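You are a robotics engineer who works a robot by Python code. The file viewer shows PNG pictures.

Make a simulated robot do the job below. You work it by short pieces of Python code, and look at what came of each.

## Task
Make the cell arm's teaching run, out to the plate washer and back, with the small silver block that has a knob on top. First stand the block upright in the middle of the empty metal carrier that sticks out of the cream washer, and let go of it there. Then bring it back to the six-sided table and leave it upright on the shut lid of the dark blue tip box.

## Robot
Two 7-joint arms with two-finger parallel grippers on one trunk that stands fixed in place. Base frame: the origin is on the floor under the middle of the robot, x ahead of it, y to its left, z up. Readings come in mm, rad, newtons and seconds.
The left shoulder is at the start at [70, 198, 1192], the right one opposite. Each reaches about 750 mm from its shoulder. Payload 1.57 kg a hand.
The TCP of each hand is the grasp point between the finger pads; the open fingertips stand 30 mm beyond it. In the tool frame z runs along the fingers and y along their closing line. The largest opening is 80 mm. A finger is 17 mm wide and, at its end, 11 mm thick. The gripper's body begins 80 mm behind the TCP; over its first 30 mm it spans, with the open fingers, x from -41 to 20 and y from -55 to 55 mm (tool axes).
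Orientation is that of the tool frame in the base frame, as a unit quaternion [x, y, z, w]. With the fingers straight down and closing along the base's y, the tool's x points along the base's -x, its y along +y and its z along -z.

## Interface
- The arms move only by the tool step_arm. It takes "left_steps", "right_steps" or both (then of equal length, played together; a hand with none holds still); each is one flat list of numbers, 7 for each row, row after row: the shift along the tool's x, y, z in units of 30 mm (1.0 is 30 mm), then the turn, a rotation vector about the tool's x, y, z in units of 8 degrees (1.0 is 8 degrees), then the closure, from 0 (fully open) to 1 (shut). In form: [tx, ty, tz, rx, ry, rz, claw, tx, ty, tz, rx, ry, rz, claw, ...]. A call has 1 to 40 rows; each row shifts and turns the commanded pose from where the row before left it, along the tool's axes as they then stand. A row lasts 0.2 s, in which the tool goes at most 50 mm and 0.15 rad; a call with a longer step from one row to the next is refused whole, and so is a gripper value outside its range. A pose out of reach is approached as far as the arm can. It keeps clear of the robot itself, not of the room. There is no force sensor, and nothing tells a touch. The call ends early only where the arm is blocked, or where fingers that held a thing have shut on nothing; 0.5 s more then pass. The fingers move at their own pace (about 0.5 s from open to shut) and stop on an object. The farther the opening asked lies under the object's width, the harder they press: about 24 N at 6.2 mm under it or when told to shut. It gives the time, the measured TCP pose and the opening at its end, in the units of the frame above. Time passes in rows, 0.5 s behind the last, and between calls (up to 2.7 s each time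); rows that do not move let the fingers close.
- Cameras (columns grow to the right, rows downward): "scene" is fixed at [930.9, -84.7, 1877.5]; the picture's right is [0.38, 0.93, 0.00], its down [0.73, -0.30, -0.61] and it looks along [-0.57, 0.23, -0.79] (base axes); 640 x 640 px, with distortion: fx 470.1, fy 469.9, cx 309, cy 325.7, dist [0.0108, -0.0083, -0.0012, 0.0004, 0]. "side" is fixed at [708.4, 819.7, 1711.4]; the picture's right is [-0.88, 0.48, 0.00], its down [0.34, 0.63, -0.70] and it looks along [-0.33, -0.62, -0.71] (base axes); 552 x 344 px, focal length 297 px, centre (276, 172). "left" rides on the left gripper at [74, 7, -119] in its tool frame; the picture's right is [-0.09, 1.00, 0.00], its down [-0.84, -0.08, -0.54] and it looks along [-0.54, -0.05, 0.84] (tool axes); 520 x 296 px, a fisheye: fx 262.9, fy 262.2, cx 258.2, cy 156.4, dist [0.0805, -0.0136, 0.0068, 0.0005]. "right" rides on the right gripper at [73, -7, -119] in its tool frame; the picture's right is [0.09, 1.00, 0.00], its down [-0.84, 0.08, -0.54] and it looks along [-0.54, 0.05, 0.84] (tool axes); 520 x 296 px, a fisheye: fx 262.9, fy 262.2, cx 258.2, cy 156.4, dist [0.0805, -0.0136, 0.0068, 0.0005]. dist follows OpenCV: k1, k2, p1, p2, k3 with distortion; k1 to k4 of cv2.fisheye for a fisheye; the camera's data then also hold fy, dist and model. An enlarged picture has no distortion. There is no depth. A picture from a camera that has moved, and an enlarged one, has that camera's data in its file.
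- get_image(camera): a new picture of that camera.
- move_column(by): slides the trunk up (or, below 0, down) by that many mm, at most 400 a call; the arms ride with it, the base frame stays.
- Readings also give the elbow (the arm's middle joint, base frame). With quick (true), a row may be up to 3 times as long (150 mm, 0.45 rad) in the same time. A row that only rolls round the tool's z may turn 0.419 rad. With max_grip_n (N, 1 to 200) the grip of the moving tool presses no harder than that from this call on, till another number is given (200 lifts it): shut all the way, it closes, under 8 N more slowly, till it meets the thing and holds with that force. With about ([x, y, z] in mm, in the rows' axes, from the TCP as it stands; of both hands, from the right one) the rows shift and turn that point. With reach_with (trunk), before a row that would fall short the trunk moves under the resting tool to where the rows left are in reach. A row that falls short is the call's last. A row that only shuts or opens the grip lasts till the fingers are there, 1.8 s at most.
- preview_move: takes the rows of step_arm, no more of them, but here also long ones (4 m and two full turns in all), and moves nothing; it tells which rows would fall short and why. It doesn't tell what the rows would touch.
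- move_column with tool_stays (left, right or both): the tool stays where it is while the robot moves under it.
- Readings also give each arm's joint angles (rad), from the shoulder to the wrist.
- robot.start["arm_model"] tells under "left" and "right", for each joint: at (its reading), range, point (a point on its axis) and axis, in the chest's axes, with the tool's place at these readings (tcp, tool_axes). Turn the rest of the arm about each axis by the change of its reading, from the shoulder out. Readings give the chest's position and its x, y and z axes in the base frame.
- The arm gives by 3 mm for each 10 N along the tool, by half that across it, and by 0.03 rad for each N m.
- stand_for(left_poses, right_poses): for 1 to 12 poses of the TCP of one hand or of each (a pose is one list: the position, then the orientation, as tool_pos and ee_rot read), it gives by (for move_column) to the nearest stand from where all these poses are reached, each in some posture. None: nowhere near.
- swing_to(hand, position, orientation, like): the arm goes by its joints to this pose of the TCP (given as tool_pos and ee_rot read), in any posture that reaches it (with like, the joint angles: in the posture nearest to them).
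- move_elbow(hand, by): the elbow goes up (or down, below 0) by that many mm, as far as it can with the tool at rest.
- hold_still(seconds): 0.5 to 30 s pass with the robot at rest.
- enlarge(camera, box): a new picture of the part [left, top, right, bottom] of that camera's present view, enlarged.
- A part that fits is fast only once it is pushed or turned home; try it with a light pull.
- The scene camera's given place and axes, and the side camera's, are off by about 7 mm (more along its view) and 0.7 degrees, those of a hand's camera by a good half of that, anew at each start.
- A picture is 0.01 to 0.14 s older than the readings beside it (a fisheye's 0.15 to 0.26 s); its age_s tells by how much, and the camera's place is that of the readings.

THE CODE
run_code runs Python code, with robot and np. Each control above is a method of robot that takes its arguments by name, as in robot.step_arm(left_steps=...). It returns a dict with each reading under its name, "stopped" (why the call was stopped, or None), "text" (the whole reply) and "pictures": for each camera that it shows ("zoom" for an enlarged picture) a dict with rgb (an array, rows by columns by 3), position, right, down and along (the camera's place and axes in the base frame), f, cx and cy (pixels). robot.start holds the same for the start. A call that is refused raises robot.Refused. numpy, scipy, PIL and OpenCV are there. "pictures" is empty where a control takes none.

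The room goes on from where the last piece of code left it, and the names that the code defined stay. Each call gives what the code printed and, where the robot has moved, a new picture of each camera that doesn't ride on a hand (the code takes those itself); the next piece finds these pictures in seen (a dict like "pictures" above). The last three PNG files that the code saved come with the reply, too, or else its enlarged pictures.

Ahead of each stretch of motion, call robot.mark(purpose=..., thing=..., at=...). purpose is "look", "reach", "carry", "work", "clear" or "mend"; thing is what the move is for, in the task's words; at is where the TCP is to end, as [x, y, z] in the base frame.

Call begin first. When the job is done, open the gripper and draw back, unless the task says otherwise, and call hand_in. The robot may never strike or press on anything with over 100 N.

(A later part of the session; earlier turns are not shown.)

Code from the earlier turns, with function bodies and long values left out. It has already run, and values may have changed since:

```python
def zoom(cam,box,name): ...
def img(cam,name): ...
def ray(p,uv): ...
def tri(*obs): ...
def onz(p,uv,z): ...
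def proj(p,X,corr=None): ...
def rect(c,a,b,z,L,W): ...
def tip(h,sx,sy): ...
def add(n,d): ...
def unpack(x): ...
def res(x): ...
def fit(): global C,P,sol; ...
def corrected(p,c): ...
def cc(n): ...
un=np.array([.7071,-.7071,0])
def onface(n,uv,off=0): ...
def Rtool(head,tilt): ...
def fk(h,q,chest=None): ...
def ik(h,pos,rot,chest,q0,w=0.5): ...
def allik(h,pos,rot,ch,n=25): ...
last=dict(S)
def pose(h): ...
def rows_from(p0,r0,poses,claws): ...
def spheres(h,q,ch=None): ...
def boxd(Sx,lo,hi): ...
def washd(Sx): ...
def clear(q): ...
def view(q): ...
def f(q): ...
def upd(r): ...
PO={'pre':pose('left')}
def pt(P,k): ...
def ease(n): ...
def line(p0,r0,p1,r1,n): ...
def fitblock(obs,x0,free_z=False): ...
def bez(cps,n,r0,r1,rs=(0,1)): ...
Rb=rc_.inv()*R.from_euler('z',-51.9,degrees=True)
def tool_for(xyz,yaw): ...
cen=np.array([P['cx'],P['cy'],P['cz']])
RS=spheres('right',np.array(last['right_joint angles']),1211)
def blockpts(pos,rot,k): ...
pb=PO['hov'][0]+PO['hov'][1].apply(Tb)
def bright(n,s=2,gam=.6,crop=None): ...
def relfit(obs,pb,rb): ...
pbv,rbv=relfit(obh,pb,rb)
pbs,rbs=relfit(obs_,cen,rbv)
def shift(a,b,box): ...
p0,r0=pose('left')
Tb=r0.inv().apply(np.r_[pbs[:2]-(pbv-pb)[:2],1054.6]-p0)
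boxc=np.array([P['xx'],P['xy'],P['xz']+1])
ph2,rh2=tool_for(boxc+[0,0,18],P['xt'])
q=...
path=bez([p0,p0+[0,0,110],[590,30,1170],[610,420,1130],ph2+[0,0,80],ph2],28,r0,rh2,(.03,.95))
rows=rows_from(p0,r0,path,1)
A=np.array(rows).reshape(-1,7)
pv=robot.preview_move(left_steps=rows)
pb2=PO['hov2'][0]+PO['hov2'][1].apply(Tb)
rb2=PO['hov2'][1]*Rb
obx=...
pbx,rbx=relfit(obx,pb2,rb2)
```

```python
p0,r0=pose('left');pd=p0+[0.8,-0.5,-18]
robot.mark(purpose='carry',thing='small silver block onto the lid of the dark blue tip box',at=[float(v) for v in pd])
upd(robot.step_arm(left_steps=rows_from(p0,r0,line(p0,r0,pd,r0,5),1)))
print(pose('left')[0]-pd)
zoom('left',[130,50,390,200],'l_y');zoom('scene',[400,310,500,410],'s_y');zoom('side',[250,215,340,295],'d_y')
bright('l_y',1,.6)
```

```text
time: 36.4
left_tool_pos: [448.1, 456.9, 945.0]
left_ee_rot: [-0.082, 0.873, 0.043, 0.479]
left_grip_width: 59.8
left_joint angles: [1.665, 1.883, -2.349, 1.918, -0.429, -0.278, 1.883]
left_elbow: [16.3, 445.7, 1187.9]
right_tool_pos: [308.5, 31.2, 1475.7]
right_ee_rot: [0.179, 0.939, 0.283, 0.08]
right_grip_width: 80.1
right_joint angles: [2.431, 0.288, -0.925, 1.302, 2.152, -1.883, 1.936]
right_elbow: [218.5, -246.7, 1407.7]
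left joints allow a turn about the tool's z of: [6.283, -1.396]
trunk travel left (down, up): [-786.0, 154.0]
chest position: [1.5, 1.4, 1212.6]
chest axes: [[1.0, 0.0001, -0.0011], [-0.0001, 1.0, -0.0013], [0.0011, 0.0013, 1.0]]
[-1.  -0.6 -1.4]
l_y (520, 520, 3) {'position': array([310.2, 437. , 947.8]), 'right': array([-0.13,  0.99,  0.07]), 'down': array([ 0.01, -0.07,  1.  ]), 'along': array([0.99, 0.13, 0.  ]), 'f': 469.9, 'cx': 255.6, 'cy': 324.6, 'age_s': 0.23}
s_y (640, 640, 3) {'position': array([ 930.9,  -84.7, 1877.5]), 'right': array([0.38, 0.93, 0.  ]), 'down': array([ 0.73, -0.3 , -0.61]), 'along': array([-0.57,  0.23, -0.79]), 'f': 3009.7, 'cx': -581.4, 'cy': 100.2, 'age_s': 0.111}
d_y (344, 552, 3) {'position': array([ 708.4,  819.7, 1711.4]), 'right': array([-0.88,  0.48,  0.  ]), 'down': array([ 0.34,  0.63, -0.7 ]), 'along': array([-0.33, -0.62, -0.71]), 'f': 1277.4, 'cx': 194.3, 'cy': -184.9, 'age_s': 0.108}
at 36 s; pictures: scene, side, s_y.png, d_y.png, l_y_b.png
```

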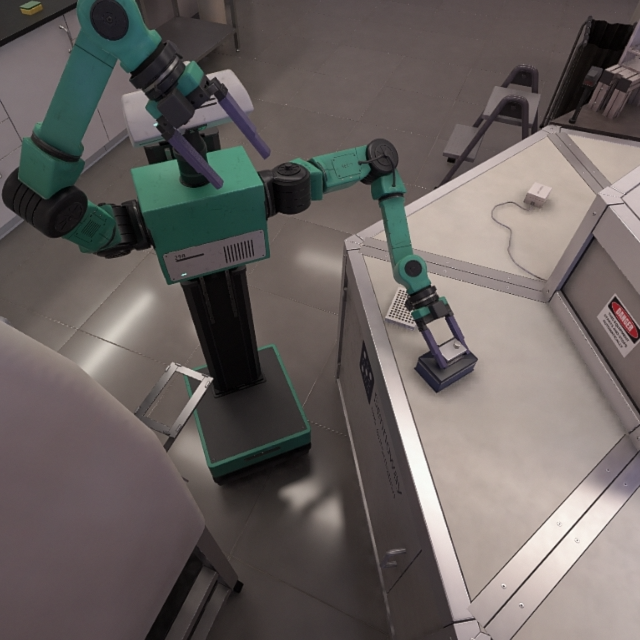

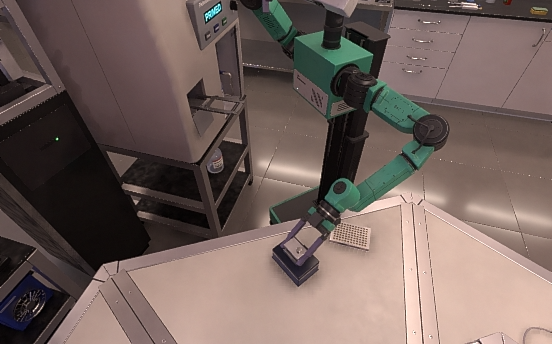

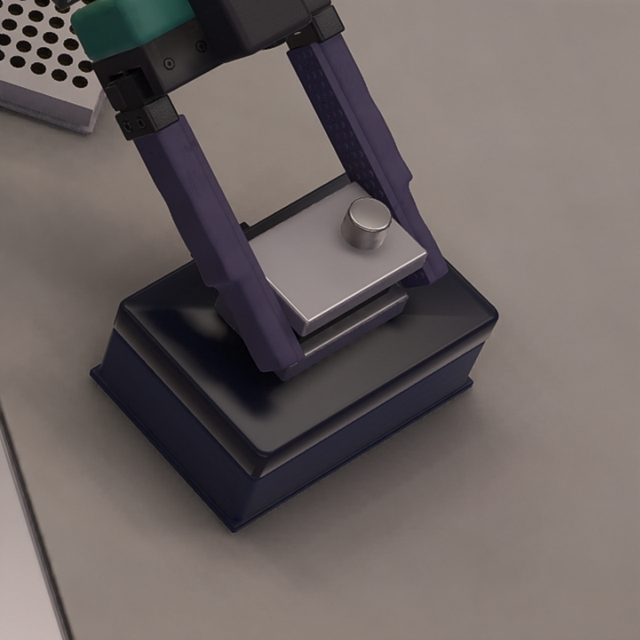

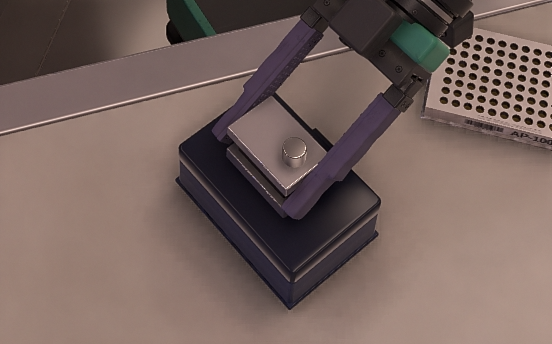

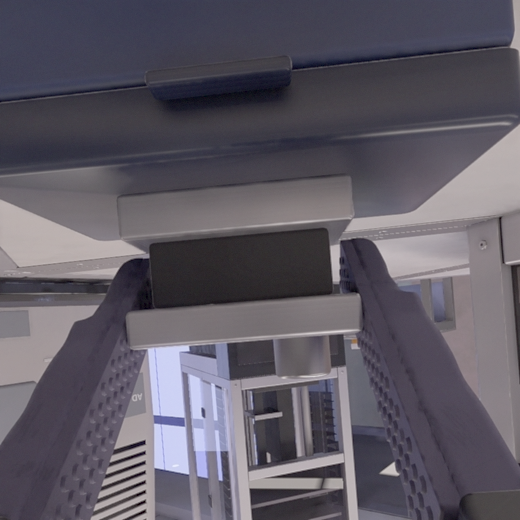

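```python
p0,r0=pose('left');hv=r0.apply([0,0,1]);hv[2]=0;hv/=np.linalg.norm(hv)
pe=p0-45*hv+[0,0,140]
rows=[0,0,0,0,0,0,0]+rows_from(p0,r0,line(p0,r0,pe,r0,8),0)
pv=robot.preview_move(left_steps=rows);print(pv['text'])
if pv['text'].startswith('every'):
    robot.mark(purpose='clear',thing='small silver block on the lid of the dark blue tip box',at=[float(v) for v in pe])
    upd(robot.step_arm(left_steps=rows))
    zoom('scene',[400,310,500,410],'s_e');zoom('side',[250,215,340,295],'d_e');zoom('scene',[115,345,235,465],'s_car_e')
    print('block',shift('s_y','s_e',(335,190,398,255)),'box',shift('s_x','s_e',(180,420,330,545)),'carrier',shift('s_car','s_car_e',(250,80,530,240)))
```

```text
every row is in reach
time: 38.8
left_tool_pos: [404.5, 451.0, 1086.9]
left_ee_rot: [-0.082, 0.874, 0.042, 0.478]
left_grip_width: 79.7
left_joint angles: [0.969, 2.293, -1.475, 2.377, 0.236, -0.241, 1.501]
left_elbow: [-48.2, 405.1, 1297.9]
right_tool_pos: [310.4, 30.9, 1475.5]
right_ee_rot: [0.18, 0.939, 0.283, 0.08]
right_grip_width: 80.1
right_joint angles: [2.431, 0.284, -0.925, 1.299, 2.152, -1.883, 1.934]
right_elbow: [218.2, -246.2, 1408.6]
left joints allow a turn about the tool's z of: [6.283, -2.793]
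trunk travel left (down, up): [-786.0, 154.0]
chest position: [1.4, 1.2, 1212.5]
chest axes: [[1.0, 0.0, -0.0011], [0.0, 1.0, -0.0011], [0.0011, 0.0011, 1.0]]
s_e (640, 640, 3) {'position': array([ 930.9,  -84.7, 1877.5]), 'right': array([0.38, 0.93, 0.  ]), 'down': array([ 0.73, -0.3 , -0.61]), 'along': array([-0.57,  0.23, -0.79]), 'f': 3009.7, 'cx': -581.4, 'cy': 100.2, 'age_s': 0.104}
d_e (344, 552, 3) {'position': array([ 708.4,  819.7, 1711.4]), 'right': array([-0.88,  0.48,  0.  ]), 'down': array([ 0.34,  0.63, -0.7 ]), 'along': array([-0.33, -0.62, -0.71]), 'f': 1277.4, 'cx': 194.3, 'cy': -184.9, 'age_s': 0.101}
s_car_e (640, 640, 3) {'position': array([ 930.9,  -84.7, 1877.5]), 'right': array([0.38, 0.93, 0.  ]), 'down': array([ 0.73, -0.3 , -0.61]), 'along': array([-0.57,  0.23, -0.79]), 'f': 2506.0, 'cx': 1033.9, 'cy': -103.2, 'age_s': 0.104}
block [-0.46  0.93] box [-0.    0.68] carrier [-0.17  0.02]
at 39 s; pictures: scene, side, s_e.png, d_e.png, s_car_e.png
```

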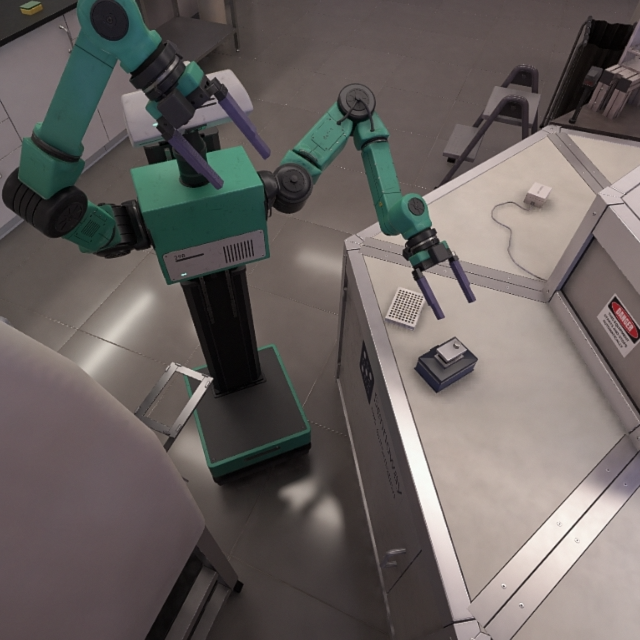

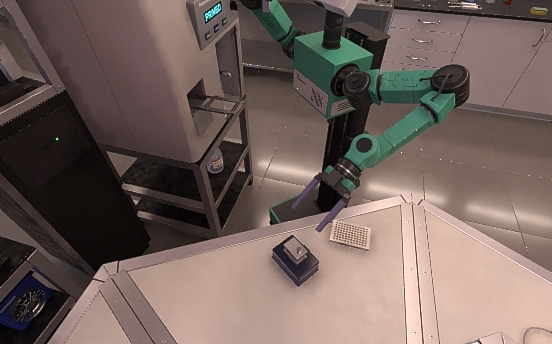

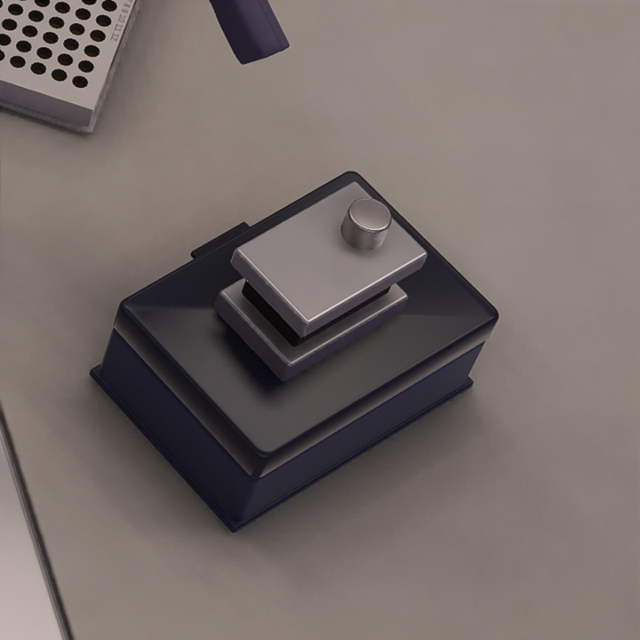

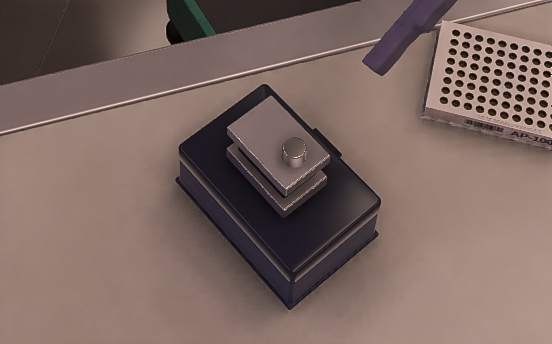

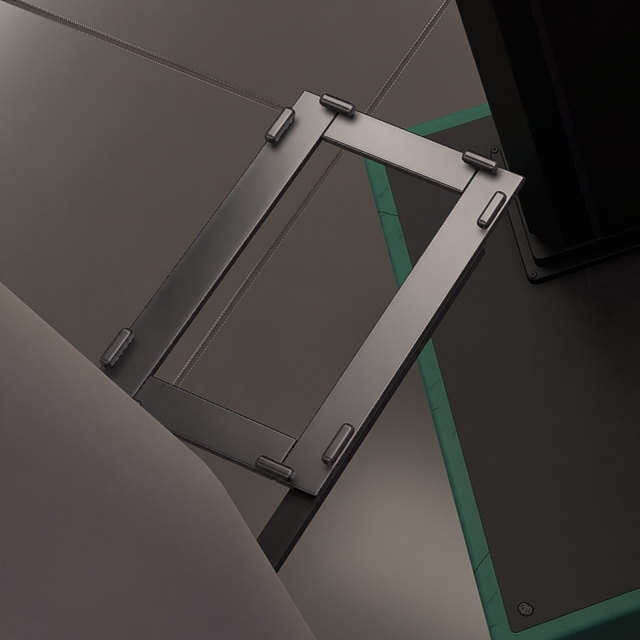

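Request:
hand_in()

```text
Handed in.
```

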